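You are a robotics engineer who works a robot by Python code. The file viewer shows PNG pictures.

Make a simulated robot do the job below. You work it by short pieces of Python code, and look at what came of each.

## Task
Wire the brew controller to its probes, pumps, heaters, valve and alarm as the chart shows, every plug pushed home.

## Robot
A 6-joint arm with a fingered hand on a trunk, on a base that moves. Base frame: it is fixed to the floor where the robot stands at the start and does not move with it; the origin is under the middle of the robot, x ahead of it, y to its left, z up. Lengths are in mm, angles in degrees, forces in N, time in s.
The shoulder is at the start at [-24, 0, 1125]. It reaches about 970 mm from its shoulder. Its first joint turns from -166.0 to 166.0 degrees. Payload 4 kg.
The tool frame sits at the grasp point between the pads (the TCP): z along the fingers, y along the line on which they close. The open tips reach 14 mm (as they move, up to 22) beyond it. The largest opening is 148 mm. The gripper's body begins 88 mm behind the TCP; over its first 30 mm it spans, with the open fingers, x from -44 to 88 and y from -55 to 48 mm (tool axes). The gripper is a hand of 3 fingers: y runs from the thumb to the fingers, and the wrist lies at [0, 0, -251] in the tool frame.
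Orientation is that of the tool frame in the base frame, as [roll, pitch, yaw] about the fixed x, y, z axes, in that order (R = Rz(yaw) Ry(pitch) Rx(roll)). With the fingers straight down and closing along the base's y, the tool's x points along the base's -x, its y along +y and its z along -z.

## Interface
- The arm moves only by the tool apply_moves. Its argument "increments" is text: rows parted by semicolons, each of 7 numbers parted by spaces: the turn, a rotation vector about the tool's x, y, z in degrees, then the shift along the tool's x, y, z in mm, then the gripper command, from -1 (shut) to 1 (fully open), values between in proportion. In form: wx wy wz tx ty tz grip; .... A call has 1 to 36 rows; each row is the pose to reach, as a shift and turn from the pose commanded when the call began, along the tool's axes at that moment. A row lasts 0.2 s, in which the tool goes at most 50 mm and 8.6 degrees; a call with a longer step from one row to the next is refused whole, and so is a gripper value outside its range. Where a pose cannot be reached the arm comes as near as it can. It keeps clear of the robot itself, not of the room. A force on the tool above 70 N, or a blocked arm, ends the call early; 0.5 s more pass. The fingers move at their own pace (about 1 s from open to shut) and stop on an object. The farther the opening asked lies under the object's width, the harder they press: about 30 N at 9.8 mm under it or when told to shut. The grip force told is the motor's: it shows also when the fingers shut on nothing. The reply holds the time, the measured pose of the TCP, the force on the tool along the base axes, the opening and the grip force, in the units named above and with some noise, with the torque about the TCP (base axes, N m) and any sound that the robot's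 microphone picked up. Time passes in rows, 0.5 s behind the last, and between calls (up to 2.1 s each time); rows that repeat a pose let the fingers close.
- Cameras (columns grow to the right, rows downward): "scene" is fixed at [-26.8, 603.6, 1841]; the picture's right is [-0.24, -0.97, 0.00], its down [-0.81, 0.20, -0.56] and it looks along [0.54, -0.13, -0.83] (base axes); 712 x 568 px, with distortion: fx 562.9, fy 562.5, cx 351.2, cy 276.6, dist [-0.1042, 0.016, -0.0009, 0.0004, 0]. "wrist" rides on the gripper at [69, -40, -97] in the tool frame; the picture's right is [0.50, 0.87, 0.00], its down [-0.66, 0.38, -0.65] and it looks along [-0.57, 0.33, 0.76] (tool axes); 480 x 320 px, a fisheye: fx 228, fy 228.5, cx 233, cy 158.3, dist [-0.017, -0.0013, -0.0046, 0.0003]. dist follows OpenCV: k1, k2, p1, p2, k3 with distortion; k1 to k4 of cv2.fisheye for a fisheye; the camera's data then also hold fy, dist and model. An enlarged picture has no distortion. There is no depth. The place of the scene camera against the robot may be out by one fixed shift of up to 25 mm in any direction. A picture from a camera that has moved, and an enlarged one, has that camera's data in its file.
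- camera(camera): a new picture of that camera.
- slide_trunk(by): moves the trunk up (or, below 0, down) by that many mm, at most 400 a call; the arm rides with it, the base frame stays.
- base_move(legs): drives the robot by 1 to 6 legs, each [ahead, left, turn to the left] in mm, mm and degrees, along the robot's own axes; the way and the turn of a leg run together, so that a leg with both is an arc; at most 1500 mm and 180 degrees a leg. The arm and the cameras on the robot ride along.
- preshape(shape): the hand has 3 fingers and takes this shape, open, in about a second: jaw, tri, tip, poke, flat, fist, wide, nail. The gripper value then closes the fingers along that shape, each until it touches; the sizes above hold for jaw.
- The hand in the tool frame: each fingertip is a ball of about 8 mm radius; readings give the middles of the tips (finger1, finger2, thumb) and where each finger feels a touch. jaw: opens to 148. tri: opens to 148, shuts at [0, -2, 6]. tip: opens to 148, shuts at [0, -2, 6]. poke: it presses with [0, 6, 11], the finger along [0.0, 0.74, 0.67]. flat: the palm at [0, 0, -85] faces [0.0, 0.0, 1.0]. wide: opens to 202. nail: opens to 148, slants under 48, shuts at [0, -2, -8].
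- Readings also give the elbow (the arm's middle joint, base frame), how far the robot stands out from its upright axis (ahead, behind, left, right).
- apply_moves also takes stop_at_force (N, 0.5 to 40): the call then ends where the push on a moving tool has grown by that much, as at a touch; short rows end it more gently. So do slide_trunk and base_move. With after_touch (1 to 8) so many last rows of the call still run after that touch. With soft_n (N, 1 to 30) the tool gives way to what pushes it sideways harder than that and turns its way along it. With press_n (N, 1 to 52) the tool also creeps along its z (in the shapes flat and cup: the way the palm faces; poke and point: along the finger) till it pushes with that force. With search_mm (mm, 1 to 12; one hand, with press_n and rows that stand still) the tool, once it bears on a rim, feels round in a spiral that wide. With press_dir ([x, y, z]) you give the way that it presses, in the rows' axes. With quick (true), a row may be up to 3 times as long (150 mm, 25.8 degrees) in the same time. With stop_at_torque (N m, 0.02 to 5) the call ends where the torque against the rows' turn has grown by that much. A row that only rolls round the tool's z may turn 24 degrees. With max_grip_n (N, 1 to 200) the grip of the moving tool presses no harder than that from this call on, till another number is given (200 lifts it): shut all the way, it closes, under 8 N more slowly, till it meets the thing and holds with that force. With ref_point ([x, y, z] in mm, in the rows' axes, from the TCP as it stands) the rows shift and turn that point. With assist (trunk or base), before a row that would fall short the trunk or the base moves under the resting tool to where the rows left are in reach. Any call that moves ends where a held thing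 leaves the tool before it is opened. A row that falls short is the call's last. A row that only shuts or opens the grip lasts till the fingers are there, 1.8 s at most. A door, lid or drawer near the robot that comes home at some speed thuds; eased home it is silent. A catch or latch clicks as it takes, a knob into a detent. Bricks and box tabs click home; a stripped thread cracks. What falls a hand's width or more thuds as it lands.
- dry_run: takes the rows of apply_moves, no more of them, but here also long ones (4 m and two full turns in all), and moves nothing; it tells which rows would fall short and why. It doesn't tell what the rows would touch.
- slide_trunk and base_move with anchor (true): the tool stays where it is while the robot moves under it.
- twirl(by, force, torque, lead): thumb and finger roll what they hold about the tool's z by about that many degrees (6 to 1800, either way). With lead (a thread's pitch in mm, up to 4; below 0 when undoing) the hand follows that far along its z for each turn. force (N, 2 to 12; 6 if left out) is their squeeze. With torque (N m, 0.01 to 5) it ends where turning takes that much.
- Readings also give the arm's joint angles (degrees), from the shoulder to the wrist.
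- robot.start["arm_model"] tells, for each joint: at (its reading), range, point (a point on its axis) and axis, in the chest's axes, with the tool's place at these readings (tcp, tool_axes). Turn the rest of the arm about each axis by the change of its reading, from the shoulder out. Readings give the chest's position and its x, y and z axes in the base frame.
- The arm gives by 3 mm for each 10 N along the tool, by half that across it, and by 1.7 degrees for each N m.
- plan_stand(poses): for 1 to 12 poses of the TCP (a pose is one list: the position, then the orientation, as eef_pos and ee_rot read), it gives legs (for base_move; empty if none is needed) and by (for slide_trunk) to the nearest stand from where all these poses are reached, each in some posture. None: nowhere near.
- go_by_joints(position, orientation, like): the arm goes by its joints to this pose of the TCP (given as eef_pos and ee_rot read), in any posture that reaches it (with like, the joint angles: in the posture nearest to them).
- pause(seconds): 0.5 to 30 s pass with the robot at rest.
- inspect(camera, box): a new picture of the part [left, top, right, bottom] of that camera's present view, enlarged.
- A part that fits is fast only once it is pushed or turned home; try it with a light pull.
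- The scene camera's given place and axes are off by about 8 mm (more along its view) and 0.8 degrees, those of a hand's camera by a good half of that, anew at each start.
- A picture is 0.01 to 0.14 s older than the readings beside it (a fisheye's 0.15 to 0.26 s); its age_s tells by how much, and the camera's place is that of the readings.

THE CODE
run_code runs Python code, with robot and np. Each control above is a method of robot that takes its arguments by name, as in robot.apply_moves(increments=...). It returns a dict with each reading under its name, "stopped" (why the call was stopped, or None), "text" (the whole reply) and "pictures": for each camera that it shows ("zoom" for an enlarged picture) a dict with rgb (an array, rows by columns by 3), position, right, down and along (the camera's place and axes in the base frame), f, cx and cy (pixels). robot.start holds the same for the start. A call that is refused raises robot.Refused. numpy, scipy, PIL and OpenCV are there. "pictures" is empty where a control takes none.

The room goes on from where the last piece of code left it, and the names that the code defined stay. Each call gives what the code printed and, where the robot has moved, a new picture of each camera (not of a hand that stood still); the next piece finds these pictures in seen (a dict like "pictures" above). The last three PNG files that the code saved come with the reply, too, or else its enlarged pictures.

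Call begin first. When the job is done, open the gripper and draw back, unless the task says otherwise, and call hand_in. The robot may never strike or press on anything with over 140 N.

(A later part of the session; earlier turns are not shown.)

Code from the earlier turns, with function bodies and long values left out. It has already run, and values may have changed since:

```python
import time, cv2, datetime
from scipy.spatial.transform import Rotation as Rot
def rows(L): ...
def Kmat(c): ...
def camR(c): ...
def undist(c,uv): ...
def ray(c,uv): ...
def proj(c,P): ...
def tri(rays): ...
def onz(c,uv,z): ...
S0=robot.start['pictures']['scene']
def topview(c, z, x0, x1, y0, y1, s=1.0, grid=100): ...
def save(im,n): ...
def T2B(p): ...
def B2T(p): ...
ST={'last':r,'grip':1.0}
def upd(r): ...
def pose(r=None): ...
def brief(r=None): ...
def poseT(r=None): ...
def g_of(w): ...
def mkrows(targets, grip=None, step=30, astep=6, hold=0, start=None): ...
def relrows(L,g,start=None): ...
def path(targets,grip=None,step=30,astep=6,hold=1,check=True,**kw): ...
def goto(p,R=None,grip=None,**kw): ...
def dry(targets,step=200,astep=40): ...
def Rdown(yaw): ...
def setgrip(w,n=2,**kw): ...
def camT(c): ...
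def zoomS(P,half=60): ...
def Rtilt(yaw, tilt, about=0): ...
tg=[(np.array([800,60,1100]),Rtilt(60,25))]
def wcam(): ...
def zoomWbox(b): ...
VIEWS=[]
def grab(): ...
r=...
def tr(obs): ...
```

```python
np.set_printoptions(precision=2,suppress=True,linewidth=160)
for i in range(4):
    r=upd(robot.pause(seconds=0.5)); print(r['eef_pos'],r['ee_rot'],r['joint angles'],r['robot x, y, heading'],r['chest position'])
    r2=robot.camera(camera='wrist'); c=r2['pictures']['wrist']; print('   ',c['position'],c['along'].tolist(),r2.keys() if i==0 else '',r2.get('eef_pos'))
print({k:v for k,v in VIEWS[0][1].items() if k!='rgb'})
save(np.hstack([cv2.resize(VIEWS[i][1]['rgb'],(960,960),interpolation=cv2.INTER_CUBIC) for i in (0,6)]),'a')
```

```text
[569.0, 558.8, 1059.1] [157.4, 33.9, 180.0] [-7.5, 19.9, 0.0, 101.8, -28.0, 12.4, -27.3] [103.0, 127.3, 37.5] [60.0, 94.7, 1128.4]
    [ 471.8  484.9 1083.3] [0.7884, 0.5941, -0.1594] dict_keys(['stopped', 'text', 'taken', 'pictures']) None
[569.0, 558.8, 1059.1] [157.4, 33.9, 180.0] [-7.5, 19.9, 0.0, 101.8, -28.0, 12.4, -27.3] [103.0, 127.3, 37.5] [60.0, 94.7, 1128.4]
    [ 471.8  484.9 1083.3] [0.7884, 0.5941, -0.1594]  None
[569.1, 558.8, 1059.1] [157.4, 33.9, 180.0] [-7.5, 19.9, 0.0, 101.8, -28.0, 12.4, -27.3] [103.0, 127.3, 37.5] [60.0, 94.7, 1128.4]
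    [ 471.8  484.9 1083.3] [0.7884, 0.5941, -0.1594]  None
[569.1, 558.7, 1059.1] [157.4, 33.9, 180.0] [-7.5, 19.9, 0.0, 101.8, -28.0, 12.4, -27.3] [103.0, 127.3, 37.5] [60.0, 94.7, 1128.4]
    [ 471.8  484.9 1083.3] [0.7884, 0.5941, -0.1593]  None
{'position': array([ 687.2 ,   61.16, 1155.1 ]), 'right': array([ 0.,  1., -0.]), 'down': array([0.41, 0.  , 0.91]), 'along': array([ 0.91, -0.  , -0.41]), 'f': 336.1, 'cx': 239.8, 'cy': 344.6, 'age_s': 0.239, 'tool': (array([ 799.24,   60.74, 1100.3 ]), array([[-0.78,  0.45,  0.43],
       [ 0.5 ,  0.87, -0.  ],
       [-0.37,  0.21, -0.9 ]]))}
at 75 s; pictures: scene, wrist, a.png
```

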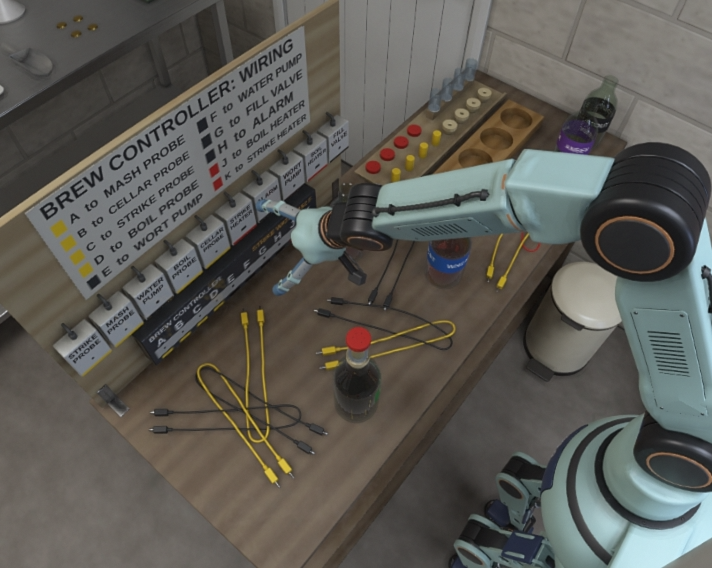

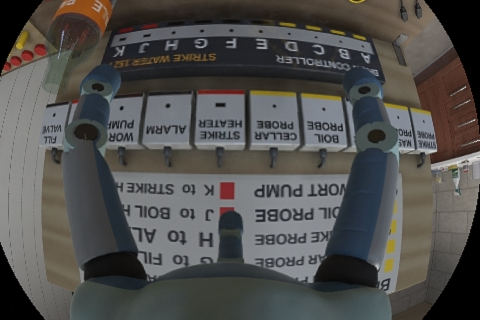

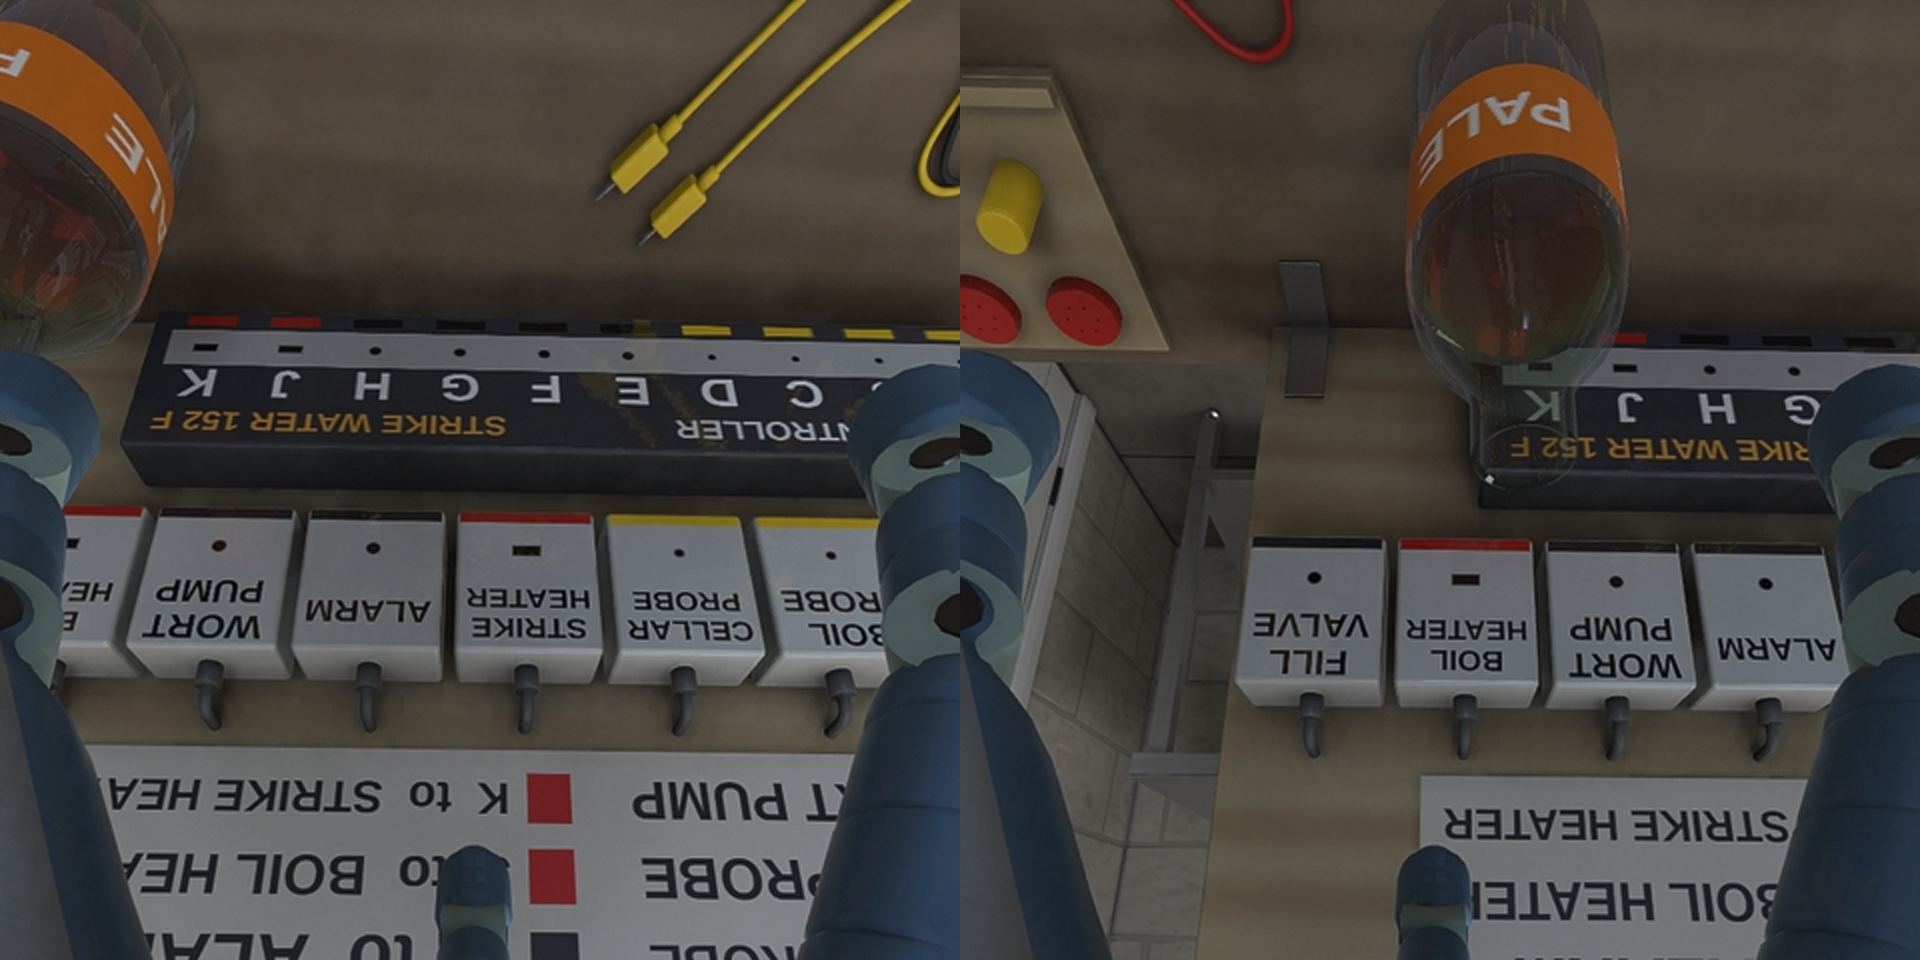

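```python
from scipy.optimize import least_squares
MODS=['STRIKE PROBE','MASH PROBE','WATER PUMP','BOIL PROBE','CELLAR PROBE','STRIKE HEATER','ALARM','WORT PUMP','BOIL HEATER','FILL VALVE']
LET='ABCDEFGHJK'
SOCK={}
for i,n in enumerate(MODS): SOCK[n]=np.array([953,7+73.*(6-i),964])
for i,n in enumerate(LET): SOCK[n]=np.array([956,1.3+47.3*(7-i),828])
def blobs(im,amax=400,amin=3,k=21,thr=0.62):
    g=cv2.GaussianBlur(im.astype(np.float32).mean(2),(0,0),0.6)
    bg=cv2.morphologyEx(g,cv2.MORPH_CLOSE,cv2.getStructuringElement(cv2.MORPH_ELLIPSE,(k,k)))
    m=((g<thr*bg)&(bg>55)).astype(np.uint8)
    n,lab,st,cen=cv2.connectedComponentsWithStats(m); out=[]
    for i in range(1,n):
        x,y,w,h,a=st[i]
        if amin<=a<=amax and a>0.45*w*h and max(w,h)<3.6*min(w,h):
            mm=cv2.dilate((lab==i).astype(np.uint8),np.ones((3,3)))>0
            wt=np.clip(1-g/bg-0.15,0,1)*mm; yy,xx=np.nonzero(mm); ww=wt[yy,xx]
            out.append(((xx*ww).sum()/ww.sum(),(yy*ww).sum()/ww.sum(),a))
    return np.array(out).reshape(-1,3)
BL=[blobs(v[1]['rgb'],amax=130,k=11) for v in VIEWS]
def draw(c,pts,b=None,s=1):
    im=np.ascontiguousarray(cv2.resize(c['rgb'],None,fx=s,fy=s,interpolation=cv2.INTER_CUBIC))
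    for uv in np.atleast_2d(proj(c,pts)): 
        if np.all(np.abs(uv)<5000): cv2.drawMarker(im,tuple(int(round((x+.5)*s-.5)) for x in uv),(0,255,0),cv2.MARKER_CROSS,7)
    if b is not None:
        for q in b: cv2.circle(im,(int((q[0]+.5)*s),int((q[1]+.5)*s)),6,(255,0,255),1)
    return im
save(np.vstack([np.hstack([draw(VIEWS[j][1],list(SOCK.values()),BL[j]) for j in range(i*4,i*4+4)]) for i in range(2)]),'a')
```

```text
at 75 s; pictures: a.png
```

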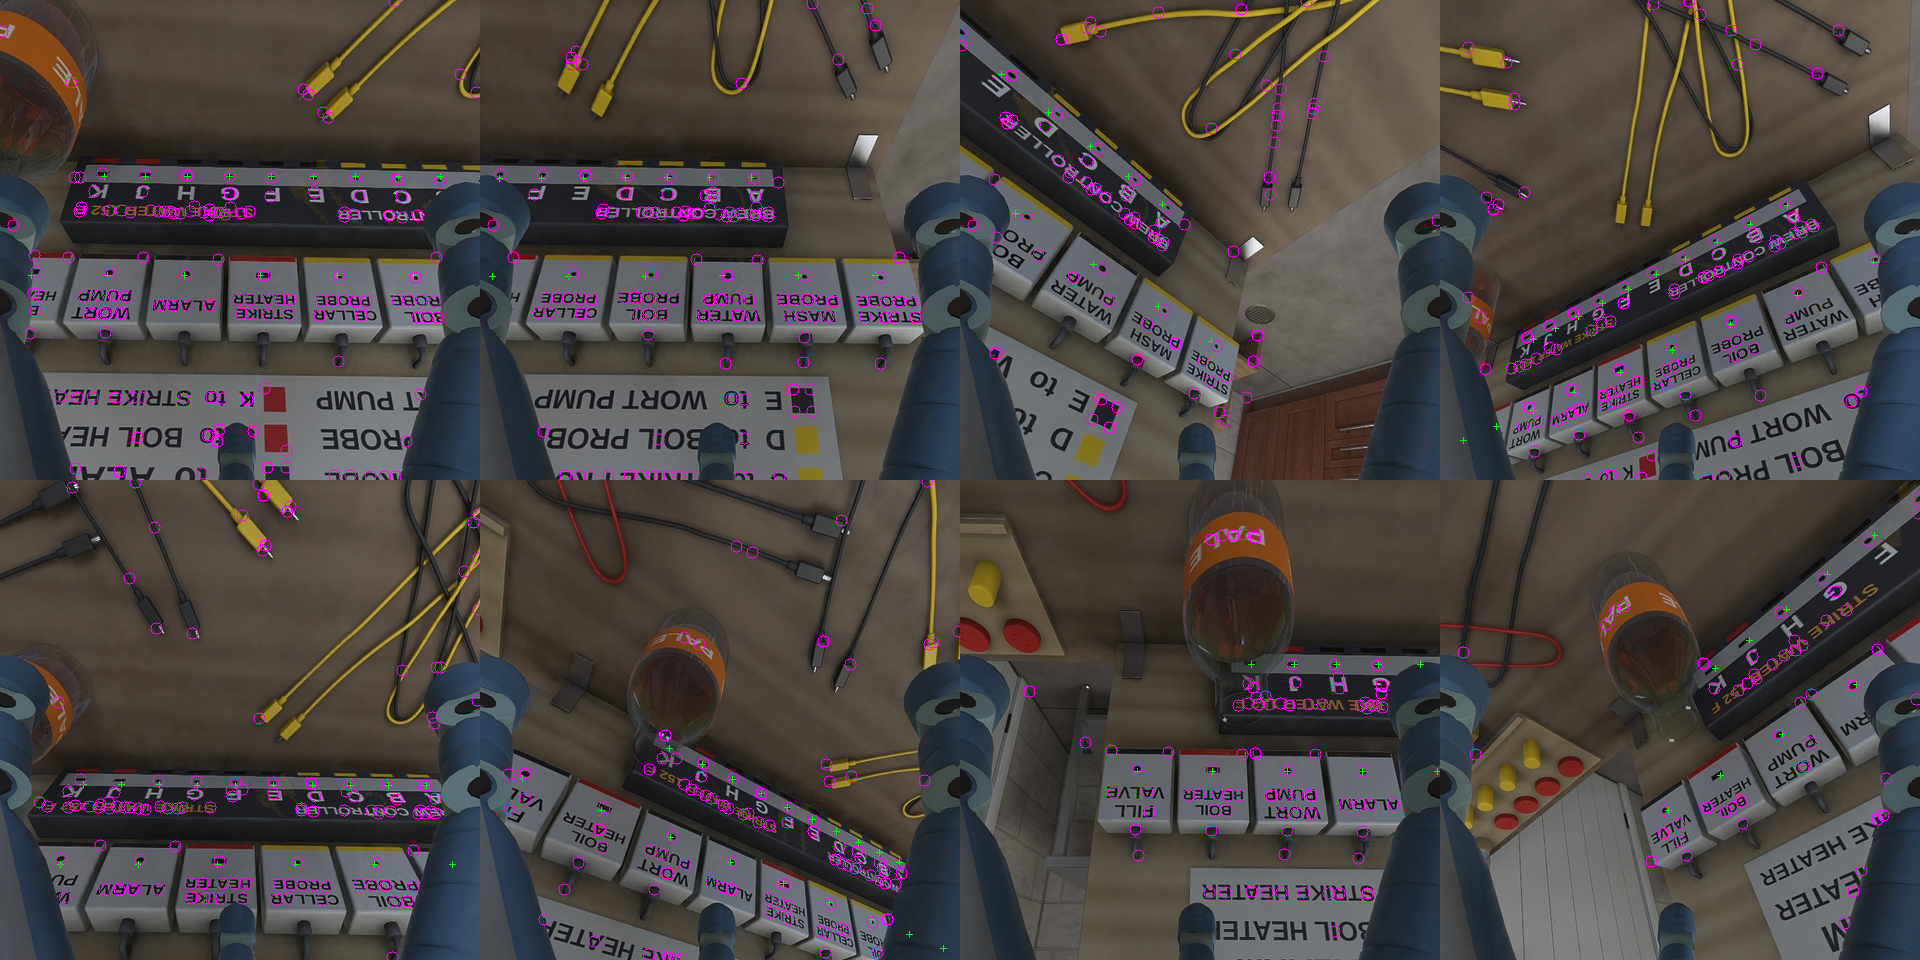

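```python
def corr(c,x):
    c=dict(c); R=camR(c); c['position']=c['position']+R@x[:3]; R2=R@Rot.from_rotvec(np.radians(x[3:6])).as_matrix()
    c['right'],c['down'],c['along']=R2.T; return c
names=MODS+list(LET)
def sockmodel(y):
    # y: mod0(3), pitch, ctl0(3), pitch, angle
    a=np.radians(y[8]); d=np.array([np.sin(a),-np.cos(a),0])
    return np.array([y[:3]+d*y[3]*i for i in range(10)]+[y[4:7]+d*y[7]*i for i in range(10)])
BL=[blobs(v[1]['rgb'],amax=130,amin=2,k=11,thr=0.72) for v in VIEWS]
x=np.r_[np.zeros(6),SOCK[MODS[0]],73,SOCK['A'],47.3,0]
for it,tol in enumerate([6,5,4,3,2.5,2]):
    P=sockmodel(x[6:]); obs=[]
    for j,v in enumerate(VIEWS):
        uv=proj(corr(v[1],x[:6]),P)
        for i in range(20):
            d=np.linalg.norm(BL[j][:,:2]-uv[i],axis=1); k=d.argmin()
            if d[k]<tol: obs.append((j,i,BL[j][k,:2]))
    def res(x):
        P=sockmodel(x[6:]); U=[proj(corr(v[1],x[:6]),P) for v in VIEWS]
        return np.r_[np.concatenate([U[j][i]-uv for j,i,uv in obs]),x[:3]/10,x[3:6]/1]
    s=least_squares(res,x,loss='soft_l1',f_scale=0.7); x=s.x
    e=res(x)[:-6].reshape(-1,2); print(len(obs),np.sqrt((e**2).mean()),x)
for j in range(10):
    m=[k for k,o in enumerate(obs) if o[0]==j]; print(j,len(m),e[m].mean(0),e[m].std(0))
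```

```text
116 0.5476437535277288 [  1.34   5.44  -8.27   0.79   0.46  -0.6  948.91 455.36 966.49  73.87 948.91 338.09 829.97  47.84  -0.22]
135 0.6358378709534658 [  0.64   6.45  -8.54   0.94   0.48  -0.65 948.4  454.7  966.65  73.85 948.41 337.62 829.74  47.88  -0.17]
133 0.5258632423103222 [  0.59   6.48  -8.53   0.94   0.49  -0.65 948.42 454.68 966.72  73.86 948.52 337.66 829.72  47.9   -0.18]
133 0.5258632423103222 [  0.59   6.48  -8.53   0.94   0.49  -0.65 948.42 454.68 966.72  73.86 948.52 337.66 829.72  47.9   -0.18]
133 0.5258632423103222 [  0.59   6.48  -8.53   0.94   0.49  -0.65 948.42 454.68 966.72  73.86 948.52 337.66 829.72  47.9   -0.18]
131 0.49293999656254417 [  0.53   6.15  -8.45   0.9    0.49  -0.65 948.4  454.64 966.61  73.86 948.52 337.64 829.73  47.9   -0.17]
0 15 [ 0.27 -0.11] [0.47 0.07]
1 12 [-0.15  0.13] [0.07 0.07]
2 9 [-0.13  0.19] [0.23 0.15]
3 17 [0.14 0.75] [0.12 0.16]
4 13 [-0.05 -0.82] [0.16 0.17]
5 16 [-0.08  0.02] [0.19 0.05]
6 8 [-0.5   1.76] [0.28 0.1 ]
7 9 [-0.01 -0.26] [0.6  0.26]
8 18 [ 0.03 -0.04] [0.2  0.14]
9 14 [ 0.19 -0.42] [0.11 0.18]
at 75 s; pictures: none, as the robot has not moved
```

```python
CP=np.mean([v[0]['tool'][1].T@(v[0]['position']-v[0]['tool'][0]) for v in VIEWS],0)
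CR=Rot.from_matrix([v[0]['tool'][1].T@camR(v[0]) for v in VIEWS]).mean().as_matrix()
print(CP,CR.T)
for v in VIEWS:
    p,R=v[0]['tool']; print(R.T@(v[0]['position']-p)-CP, Rot.from_matrix(CR.T@R.T@camR(v[0])).as_rotvec(degrees=True), v[1]['position']-v[0]['position'])
def fromtool(c):
    c=dict(c); p,R=c['tool']; c['position']=p+R@CP; c['right'],c['down'],c['along']=(R@CR).T; return c
for f in (lambda c:c, fromtool):
    def res(x):
        P=sockmodel(x[6:]); U=[proj(corr(f(v[1]),x[:6]),P) for v in VIEWS]
        return np.r_[np.concatenate([U[j][i]-uv for j,i,uv in obs]),x[:3]/10,x[3:6]/1]
    s=least_squares(res,x); e=res(s.x)[:-6].reshape(-1,2); print(np.sqrt((e**2).mean()),s.x)
    print(np.sqrt(np.diag(np.linalg.inv(s.jac.T@s.jac))))
    print([e[[k for k,o in enumerate(obs) if o[0]==j]].mean(0).round(2).tolist() for j in range(10)])
```

```text
[ 68.1  -39.35 -97.34] [[ 0.5   0.87  0.  ]
 [-0.66  0.38 -0.65]
 [-0.57  0.33  0.76]]
[-0.26  0.89  0.  ] [ 0.06 -0.16  0.01] [0. 0. 0.]
[-0.38 -0.9  -0.78] [-0.04  0.17 -0.1 ] [0. 0. 0.]
[ 1.19 -0.39 -0.27] [-0.07 -0.04  0.03] [0. 0. 0.]
[ 1.48 -0.56  0.35] [ 0.11 -0.05  0.01] [0. 0. 0.]
[-0.76 -0.62  0.24] [ 0.01 -0.01 -0.02] [0. 0. 0.]
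[ 0.59 -0.9   0.27] [-0.03 -0.09 -0.07] [0. 0. 0.]
[0.63 1.11 0.56] [-0.08 -0.02  0.07] [0. 0. 0.]
[-0.68  1.68 -0.17] [-0.02  0.11  0.07] [0. 0. 0.]
[-0.97 -0.09 -0.53] [ 0.07 -0.03 -0.05] [0. 0. 0.]
[-0.84 -0.21  0.33] [-0.01  0.12  0.06] [0. 0. 0.]
0.4825366955203718 [  0.38   6.12  -8.19   0.92   0.49  -0.61 948.91 454.64 966.25  73.87 948.93 337.6  829.31  47.9   -0.23]
[0.69 0.93 0.41 0.1  0.08 0.05 0.56 0.47 0.62 0.07 0.47 0.42 0.61 0.06 0.06]
[[0.21, -0.21], [-0.13, 0.18], [-0.18, 0.29], [0.21, 0.78], [-0.01, -0.78], [-0.07, -0.06], [-0.5, 1.49], [-0.15, -0.41], [0.03, -0.04], [0.14, -0.63]]
0.5658116995445216 [  1.24   5.34  -6.95   1.13   0.3   -0.46 950.18 454.46 963.99  73.86 948.98 337.56 827.31  47.89  -0.46]
[0.69 0.93 0.41 0.1  0.08 0.05 0.56 0.47 0.62 0.07 0.47 0.42 0.61 0.06 0.06]
[[-0.26, -0.33], [-0.32, 1.16], [0.13, 0.5], [0.06, -0.61], [-0.63, -0.47], [0.05, -0.48], [0.94, 0.91], [0.44, 0.64], [-0.16, 0.47], [0.18, -0.74]]
at 75 s; pictures: none, as the robot has not moved
```

```python
XW=x[:6].copy(); SM=x[6:].copy(); PS=sockmodel(SM); SOCK={n:PS[i] for i,n in enumerate(names)}
# park the arm out of the scene camera's view of the board
r=path([(np.array([640,-60,1200]),Rtilt(30,0))]); brief()
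ZS=[camT(robot.inspect(camera='scene',box=b)['pictures']['zoom']) for b in ([60,250,230,386],[180,130,350,266],[140,200,320,344])]
ims=[]
for z in ZS:
    b=blobs(z['rgb'],amax=150,amin=5,k=15,thr=0.7); ims.append(draw(z,PS,b))
save(np.hstack(ims),'a')
```

```text
t 77.7 T-pos [ 639.02  -60.7  1200.  ] F [-0.14 -0.02  0.2 ] w 148.0 gf 0.0 stop None J [12.6, 13.1, 0.0, 77.5, 1.7, 82.1, -42.6]
at 78 s; pictures: scene, wrist
```

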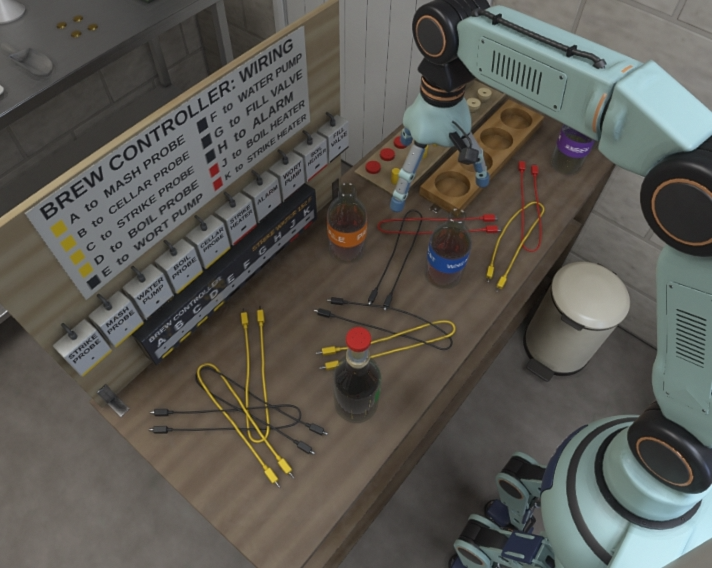

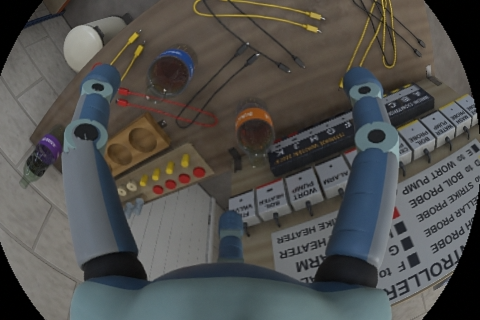

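```python
save(np.hstack(ims[:2]),'b')
```

```text
at 78 s; pictures: b.png
```

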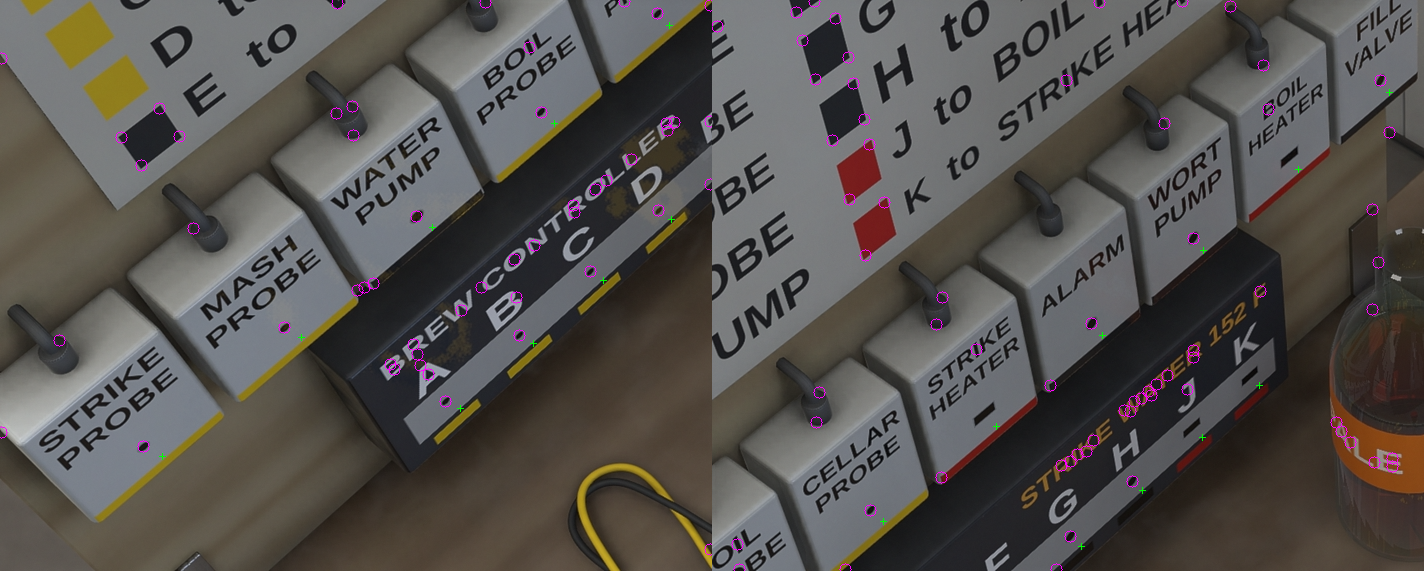

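```python
sob=[]
for j,z in enumerate(ZS):
    b=blobs(z['rgb'],amax=150,amin=5,k=15,thr=0.7); U=proj(z,PS)
    for i in range(20):
        d=np.linalg.norm(b[:,:2]-(U[i]+[-13.5,-10]),axis=1);k=d.argmin()
        if d[k]<7: sob.append((j,i,b[k,:2]))
def res(y):
    U=[proj(corr(z,y),PS) for z in ZS]
    return np.r_[np.concatenate([(U[j][i]-uv)/0.7 for j,i,uv in sob]),y[:3]/15,y[3:]/0.8]
s=least_squares(res,np.zeros(6),loss='soft_l1'); XS=s.x; print(len(sob),XS,np.abs(res(XS)[:-6]).mean(),np.sqrt(np.diag(np.linalg.inv(s.jac.T@s.jac))))
SC=corr(camT(S0),XS)
zz=corr(camT(robot.inspect(camera='scene',box=[225,290,285,338])['pictures']['zoom']),XS)
save(np.hstack([zz['rgb'][:480],VIEWS[0][1]['rgb'],VIEWS[1][1]['rgb']]),'a')
```

```text
26 [-3.54  7.34  7.93  0.12  0.38 -0.02] 0.08502591509659758 [1.47 1.34 0.54 0.06 0.07 0.04]
at 78 s; pictures: a.png
```

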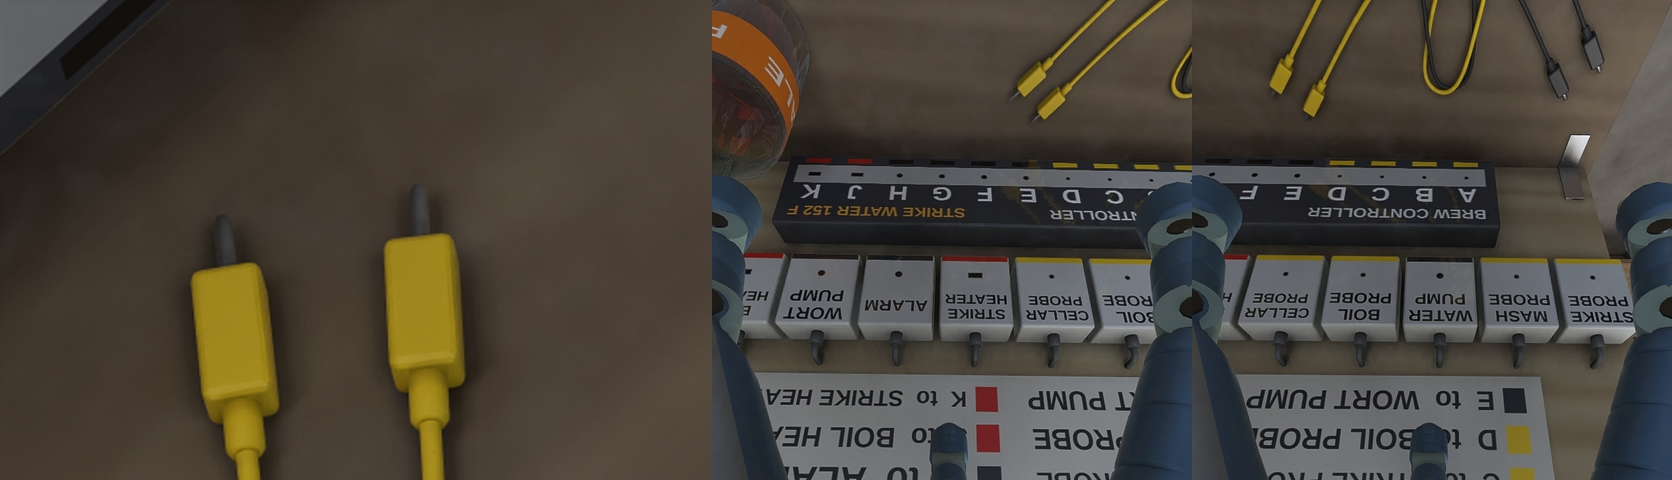

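```python
V=lambda i:corr(VIEWS[i][1],XW)
print(tri([ray(zz,(417,186)),ray(V(0),(298,100)),ray(V(1),(81,98))]))
print(tri([ray(zz,(221,216)),ray(V(0),(319,122)),ray(V(1),(114,121))]))
ZT=752
for n,uv,h in [('tip',(417,184),6),('topFL',(385,237),12),('topFR',(450,233),12),('topRL',(387,365),12),('topRR',(456,362),12),('botRR',(464,386),0),('relief end',(430,425),6),('relL',(409,400),6),('relR',(449,400),6),('cabL',(420,460),4),('cabR',(441,460),4),('pinL',(411,215),6),('pinR',(429,215),6)]:
    print(n,onz(zz,uv,ZT+h))
save(topview(SC,ZT,420,1050,-1000,600,1.1),'top')
```

```text
(array([901.83, 124.21, 766.78]), [1.32, 0.16, 1.18])
(array([925.06, 152.39, 767.47]), [1.32, 0.46, 1.38])
tip [906.34 119.49 758.  ]
topFL [899.74 133.77 764.  ]
topFR [890.9  125.46 764.  ]
topRL [880.15 153.33 764.  ]
topRR [870.69 144.82 764.  ]
botRR [871.86 143.59 752.  ]
relief end [868.06 155.52 758.  ]
relL [874.77 154.16 758.  ]
relR [869.02 149.49 758.  ]
cabL [865.31 161.37 756.  ]
cabR [862.3  158.92 756.  ]
pinL [902.44 125.14 758.  ]
pinR [899.8 123.  758. ]
at 78 s; pictures: top.png
```

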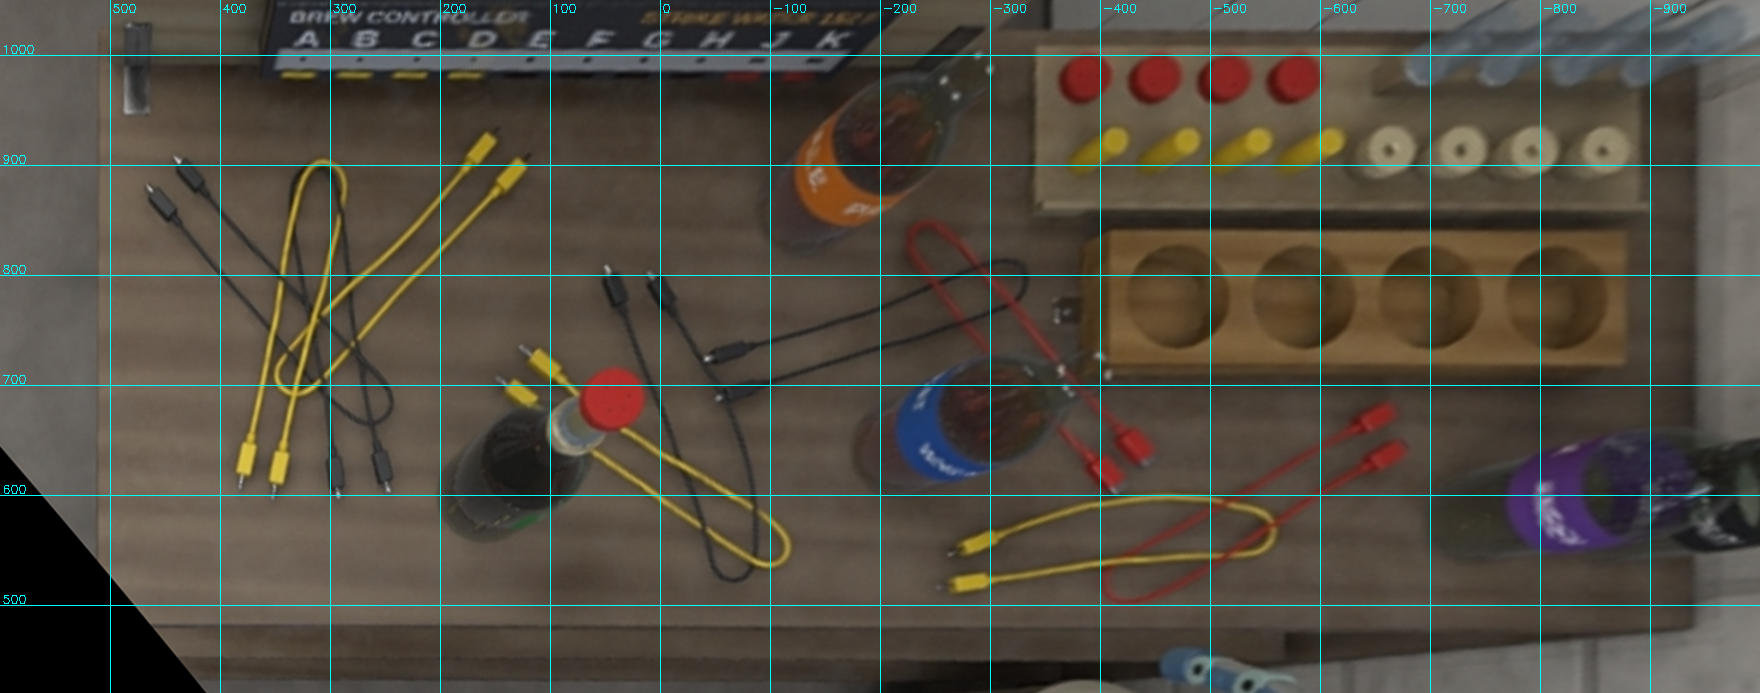

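```python
ZT=760
def zS(P,half=60): return corr(zoomS(P,half),XS)
P=np.array([720,60,1200.]); d=P-SC['position']; d/=np.linalg.norm(d)
z=np.array([0.5,0.7,-0.4]); z-=d*(d@z); z/=np.linalg.norm(z)
for sg in (1,-1):
    xx=d*sg; R=np.c_[xx,np.cross(z,xx),z]; print(R[:,1],dry([(P,R)]))
```

```text
[-0.77  0.21 -0.6 ] would fall short: row 3, 4, 5 (row 3: joint 6 at its end (1 is at the shoulder); short by 4.0 mm and 6.0 degrees; another posture of the arm reaches the last pose; with assist the robot looks for a place from which the rows are in reach)
fingertips at the last pose, as now bent (base frame): [[553.0, 466.0, 1123.0], [460.0, 486.0, 1227.0], [598.0, 513.0, 1248.0]]
[ 0.77 -0.21  0.6 ] every row is in reach
fingertips at the last pose, as now bent (base frame): [[522.0, 512.0, 1275.0], [615.0, 490.0, 1171.0], [477.0, 463.0, 1150.0]]
at 78 s; pictures: scene, wrist
```

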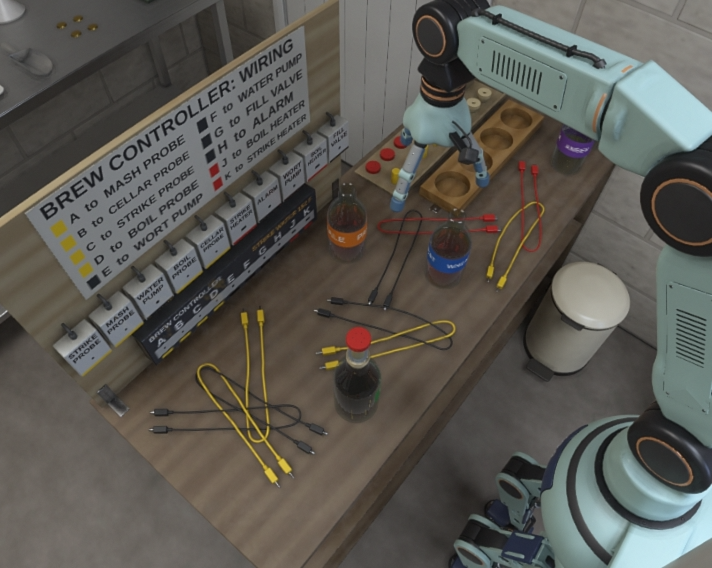

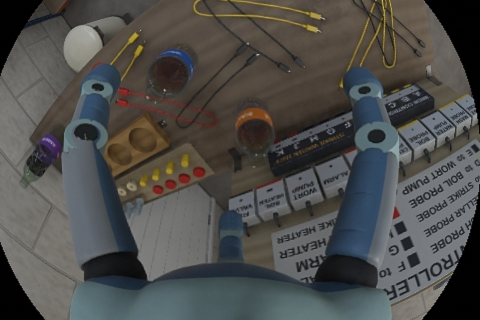

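```python
r=path([(P,R)]); brief()
def planeview(c,o,a,b,a0,a1,b0,b1,s=4,grid=10):
    W=int((a1-a0)*s);H=int((b1-b0)*s)
    B,A=np.meshgrid(b0+np.arange(H)/s,a0+np.arange(W)/s,indexing='ij')
    Pp=o+A.reshape(-1,1)*a+B.reshape(-1,1)*b
    uv=proj(c,Pp).reshape(H,W,2).astype(np.float32)
    im=cv2.remap(np.ascontiguousarray(c['rgb']),uv[...,0],uv[...,1],cv2.INTER_CUBIC)
    if grid:
        ov=im.copy()
        for q in range(int(np.ceil(a0/grid)*grid),int(a1),grid):
            u=int((q-a0)*s); cv2.line(ov,(u,0),(u,H),(255,255,0),1)
            if q%(2*grid)==0: cv2.putText(im,str(q),(u+1,10),0,0.35,(255,255,0),1)
        for q in range(int(np.ceil(b0/grid)*grid),int(b1),grid):
            v=int((q-b0)*s); cv2.line(ov,(0,v),(W,v),(255,255,0),1)
            if q%(2*grid)==0: cv2.putText(im,str(q),(1,v-1),0,0.35,(255,255,0),1)
        im=cv2.addWeighted(im,0.78,ov,0.22,0)
    return im
ims=[]
for sh,w in [('tip',20),('jaw',20),('nail',20)]:
    upd(robot.preshape(shape=sh)); r=setgrip(w,3); print(sh,r['fingertips'])
    p,R=poseT(); z=zS(p-R[:,2]*60,85)
    ims.append(planeview(z,p,R[:,1],R[:,2],-80,70,-170,30,4))
save(np.hstack(ims),'a')
```

```text
t 80.9 T-pos [ 721.22   57.19 1199.5 ] F [-0.08 -0.44  0.7 ] w 148.0 gf 0.0 stop None J [23.3, 19.6, 0.0, 98.2, 80.7, 76.9, -71.9]
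tip [[14.5, 8.3, 5.6], [-15.3, 8.8, 6.2], [-0.4, -17.1, 5.9]]
jaw [[15.3, 8.7, 5.6], [-15.3, 9.4, 5.5], [-0.2, -18.3, 6.7]]
nail [[15.3, 9.0, -8.6], [-14.8, 9.9, -8.4], [-0.1, -17.8, -8.1]]
at 93 s; pictures: scene, wrist, a.png
```

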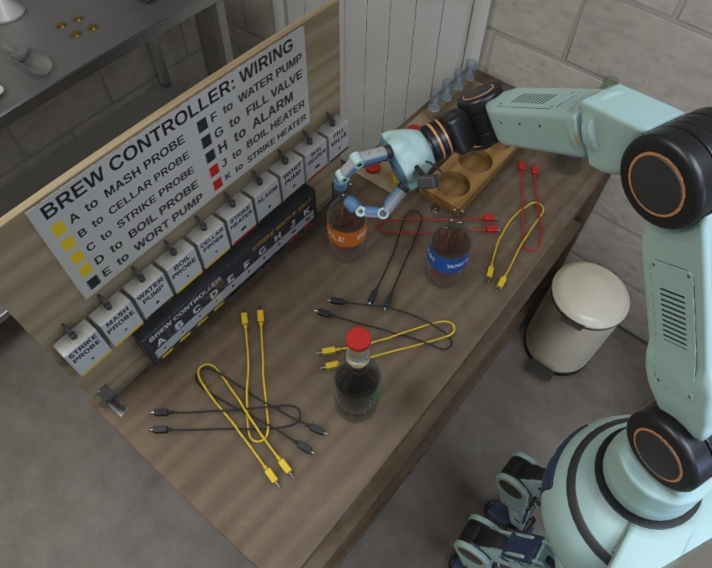

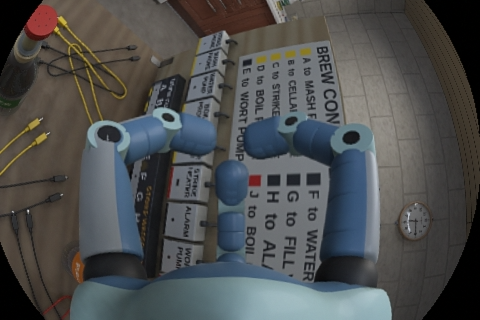

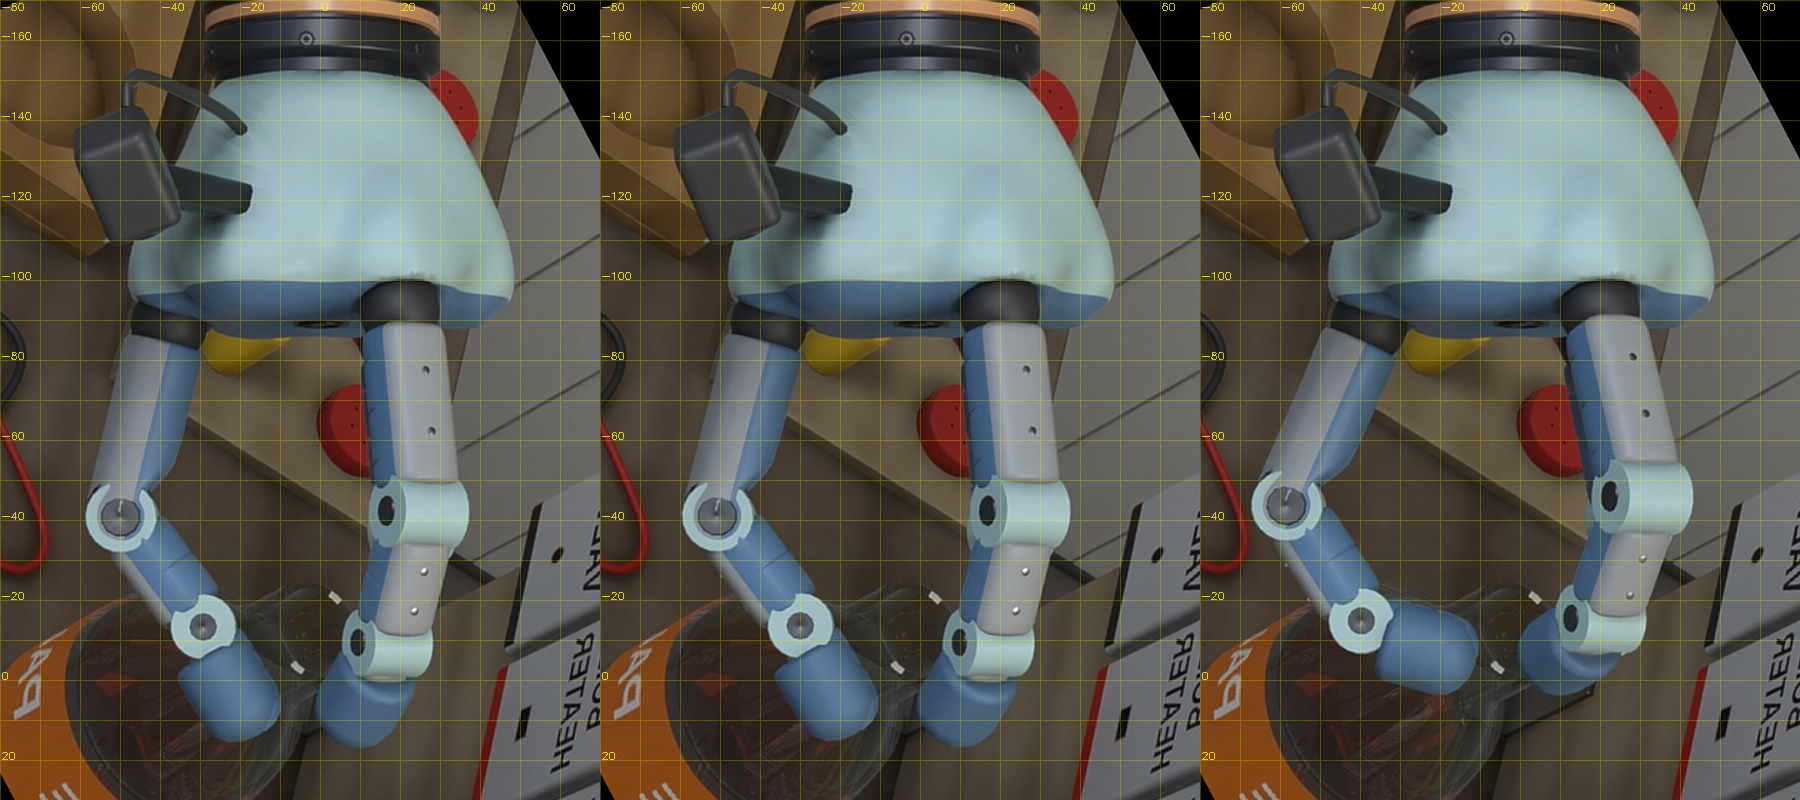

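```python
upd(robot.preshape(shape='tip')); ST['grip']=1
r=path([(np.array([560,-120,1230]),Rtilt(20,0))]); brief()
def vview(c,p,w=70,z0=750,z1=1060,s=2.6):
    d=np.array(p)-c['position']; d[2]=0; d/=np.linalg.norm(d); a=np.array([d[1],-d[0],0])
    return planeview(c,np.array([p[0],p[1],0.]),a,np.array([0,0,-1.]),-w,w,-z1,-z0,s,20)
BZ={}
for n,p in dict(lager=[604,157,880],pale=[860,-130,860],wheat=[640,-212,860]).items():
    BZ[n]=zS(p,80)
save(np.hstack([BZ[n]['rgb'][:,130:582] for n in BZ]),'a')
```

```text
t 96.9 T-pos [ 559.39 -118.14 1233.2 ] F [-1.02 -0.35  1.1 ] w 146.0 gf 0.0 stop None J [23.1, 3.4, 0.0, 86.3, 3.1, 83.6, -43.5]
at 97 s; pictures: scene, wrist, a.png
```

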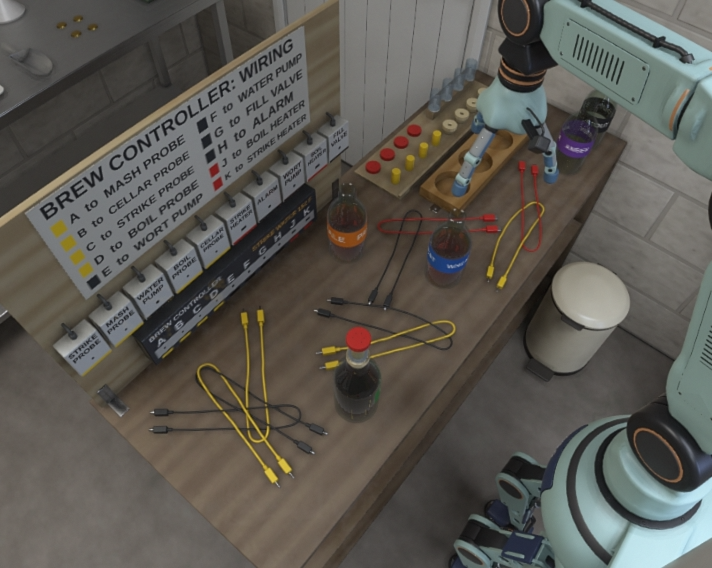

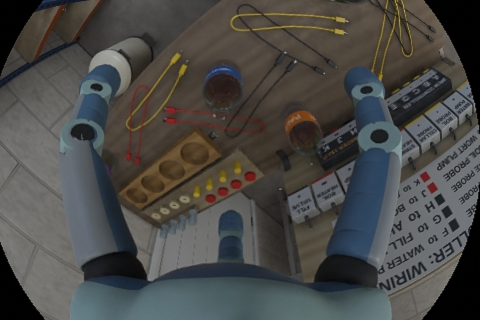

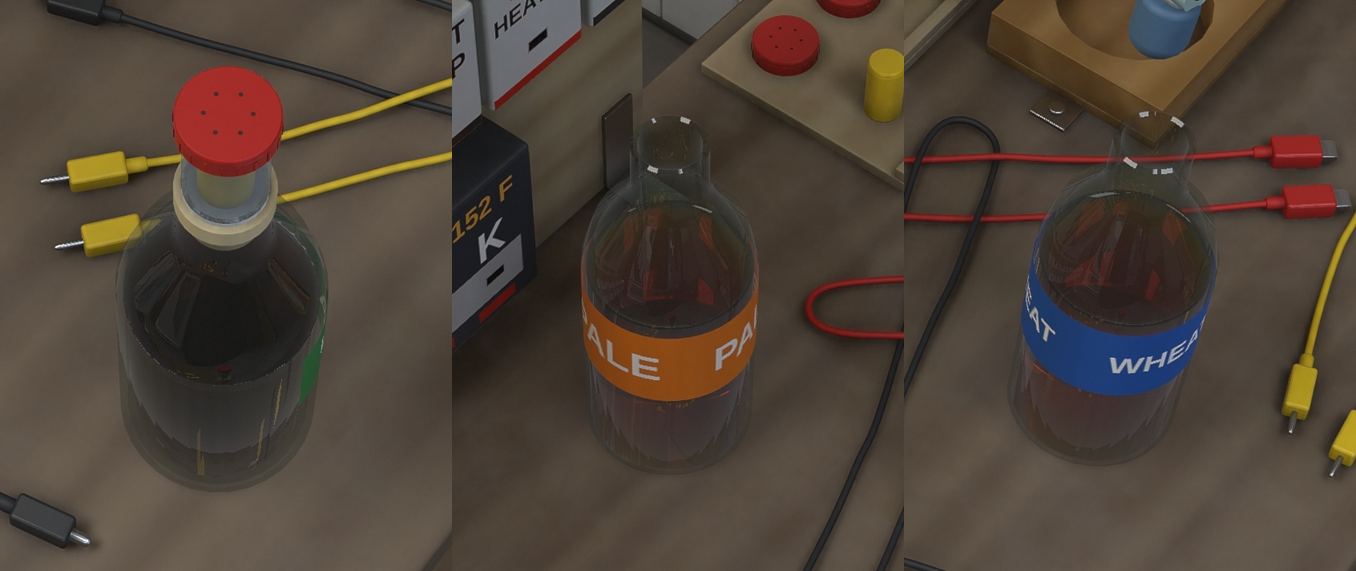

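```python
def circ3(P):
    P=np.array(P)[:,:2]; A=np.c_[2*P,np.ones(len(P))]; s=np.linalg.lstsq(A,(P**2).sum(1),rcond=None)[0]; return s[:2],np.sqrt(s[2]+s[:2]@s[:2])
BOT={}
for k,(n,pts,top) in enumerate([('lager',[(220,491),(122,405),(316,405),(150,463),(290,462)],(228,113)),('pale',[(668,471),(589,405),(752,402),(612,451),(728,450)],(671,146)),('wheat',[(1095,465),(1009,390),(1173,410),(1032,440),(1150,445)],(1154,141))]):
    off=np.array([130-452*k,0]); c,rad=circ3(onz(BZ[n],np.array(pts)+off,ZT+1))
    T,e=tri([ray(BZ[n],np.array(top)+off),(np.r_[c,0],np.array([0,0,1.]))]); print(n,c,rad,T,e); BOT[n]=T
    if n=='lager':
        for uv in [(226,203),(226,215)]: print(tri([ray(BZ[n],np.array(uv)+off),(np.r_[c,0],np.array([0,0,1.]))]))
cw=corr(wcam(),XW); zw=corr(zoomWbox([160,40,340,200]),XW)
save(np.hstack([draw(zw,[BOT['pale'],BOT['wheat'],np.r_[BOT['pale'][:2],ZT],np.r_[BOT['wheat'][:2],ZT]],s=2)]),'a')
```

```text
lager [597.87 161.16] 44.15290629146062 [ 598.03  161.28 1033.75] [0.2, 0.2]
(array([597.85, 161.15, 959.8 ]), [0.02, 0.02])
(array([597.78, 161.1 , 949.18]), [0.11, 0.11])
pale [ 855.45 -125.98] 43.76620678212974 [ 855.29 -126.12  962.36] [0.21, 0.21]
wheat [ 637.65 -208.96] 42.89649071060242 [ 637.56 -208.99  966.77] [0.1, 0.1]
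at 97 s; pictures: a.png
```

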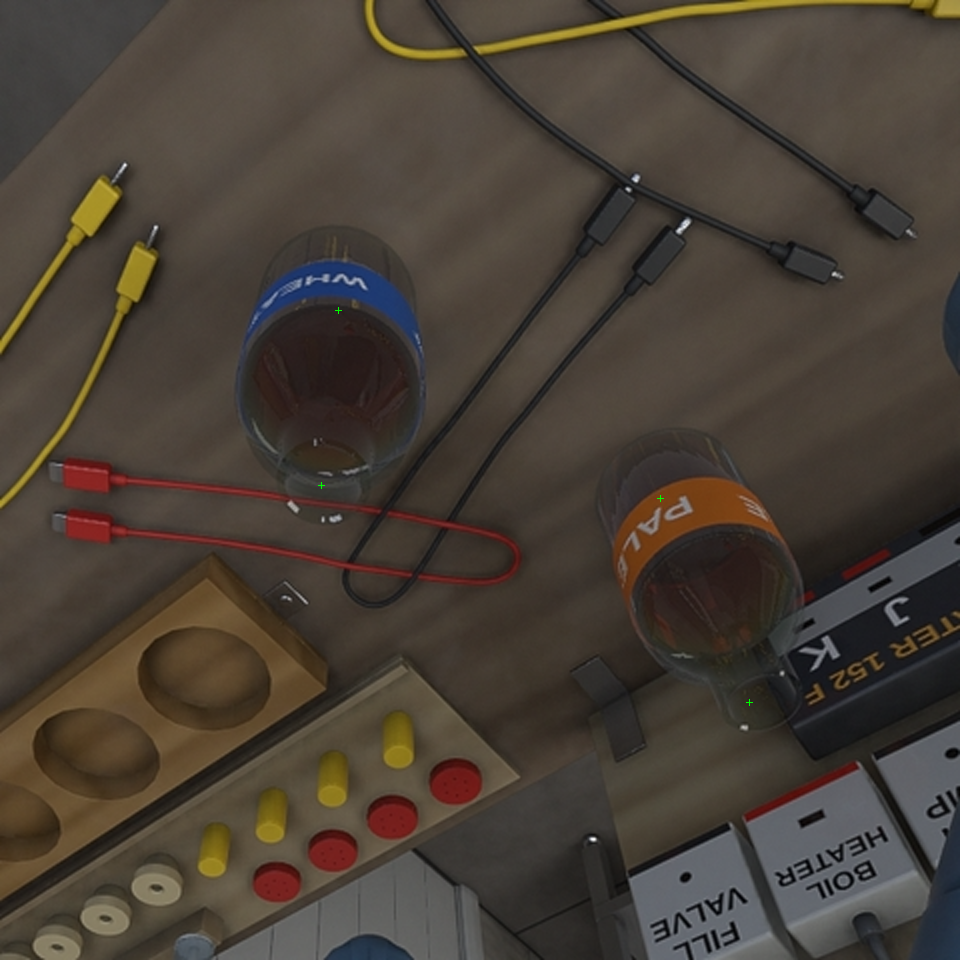

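```python
C30,S30=np.cos(np.radians(30)),0.5
def Rlean(yaw,alpha,roll=0,pitch=0):
    # plug axis a at yaw (pitch up +); finger1 on top; tool z leans alpha from straight down toward a
    a=np.array([1.,0,0]); up=np.array([0,0,1.]); al=np.radians(alpha)
    z=np.sin(al)*a-np.cos(al)*up; e1=np.cos(al)*a+np.sin(al)*up; e2=np.cross(z,e1)
    R=np.c_[C30*e1-S30*e2,S30*e1+C30*e2,z]
    return Rot.from_euler('ZYX',[yaw,-pitch,roll],degrees=True).as_matrix()@R
E1=np.array([C30,S30,0]); E2=np.array([-S30,C30,0]); EZ=np.array([0,0,1.])
def tips(r=None):
    r=r or ST['last']; p,R=poseT(r); return np.array(r['fingertips'])@R.T+p
def zW(P,half=40):
    c=wcam(); uv=proj(corr(c,XW),P)
    b=np.array([uv[0]-half,uv[1]-half,uv[0]+half,uv[1]+half]); b+=np.tile(np.maximum(0,-b[:2])-np.maximum(0,b[2:]-[480,320]),2)
    return corr(zoomWbox(b),XW)
r=setgrip(26)
Rg=Rlean(-46,45)
tg=[(np.array([760,230,1150.]),Rlean(-46,20)),(np.array([850,200,900.]),Rg)]
print(dry(tg)); r=path(tg); brief(); upd(robot.pause(seconds=0.5))
p,R=poseT(); z1=zW(p,60)
im=draw(z1,tips(),s=2)
for t in tips():
    uv=proj(z1,t); rad=8*z1['f']/((t-z1['position'])@z1['along']); cv2.circle(im,tuple(int(2*q+.5) for q in uv),int(2*rad),(0,255,0),1)
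save(im,'a')
```

```text
every row is in reach
fingertips at the last pose, as now bent (base frame): [[577.0, 670.0, 908.0], [553.0, 656.0, 888.0], [558.0, 690.0, 888.0]]
t 106.9 T-pos [851.83 200.98 902.1 ] F [-0.52 -0.36  0.  ] w 25.8 gf 0.2 stop None J [-25.9, 58.2, 0.0, 60.6, -59.8, 55.1, 168.1]
at 107 s; pictures: scene, wrist, a.png
```

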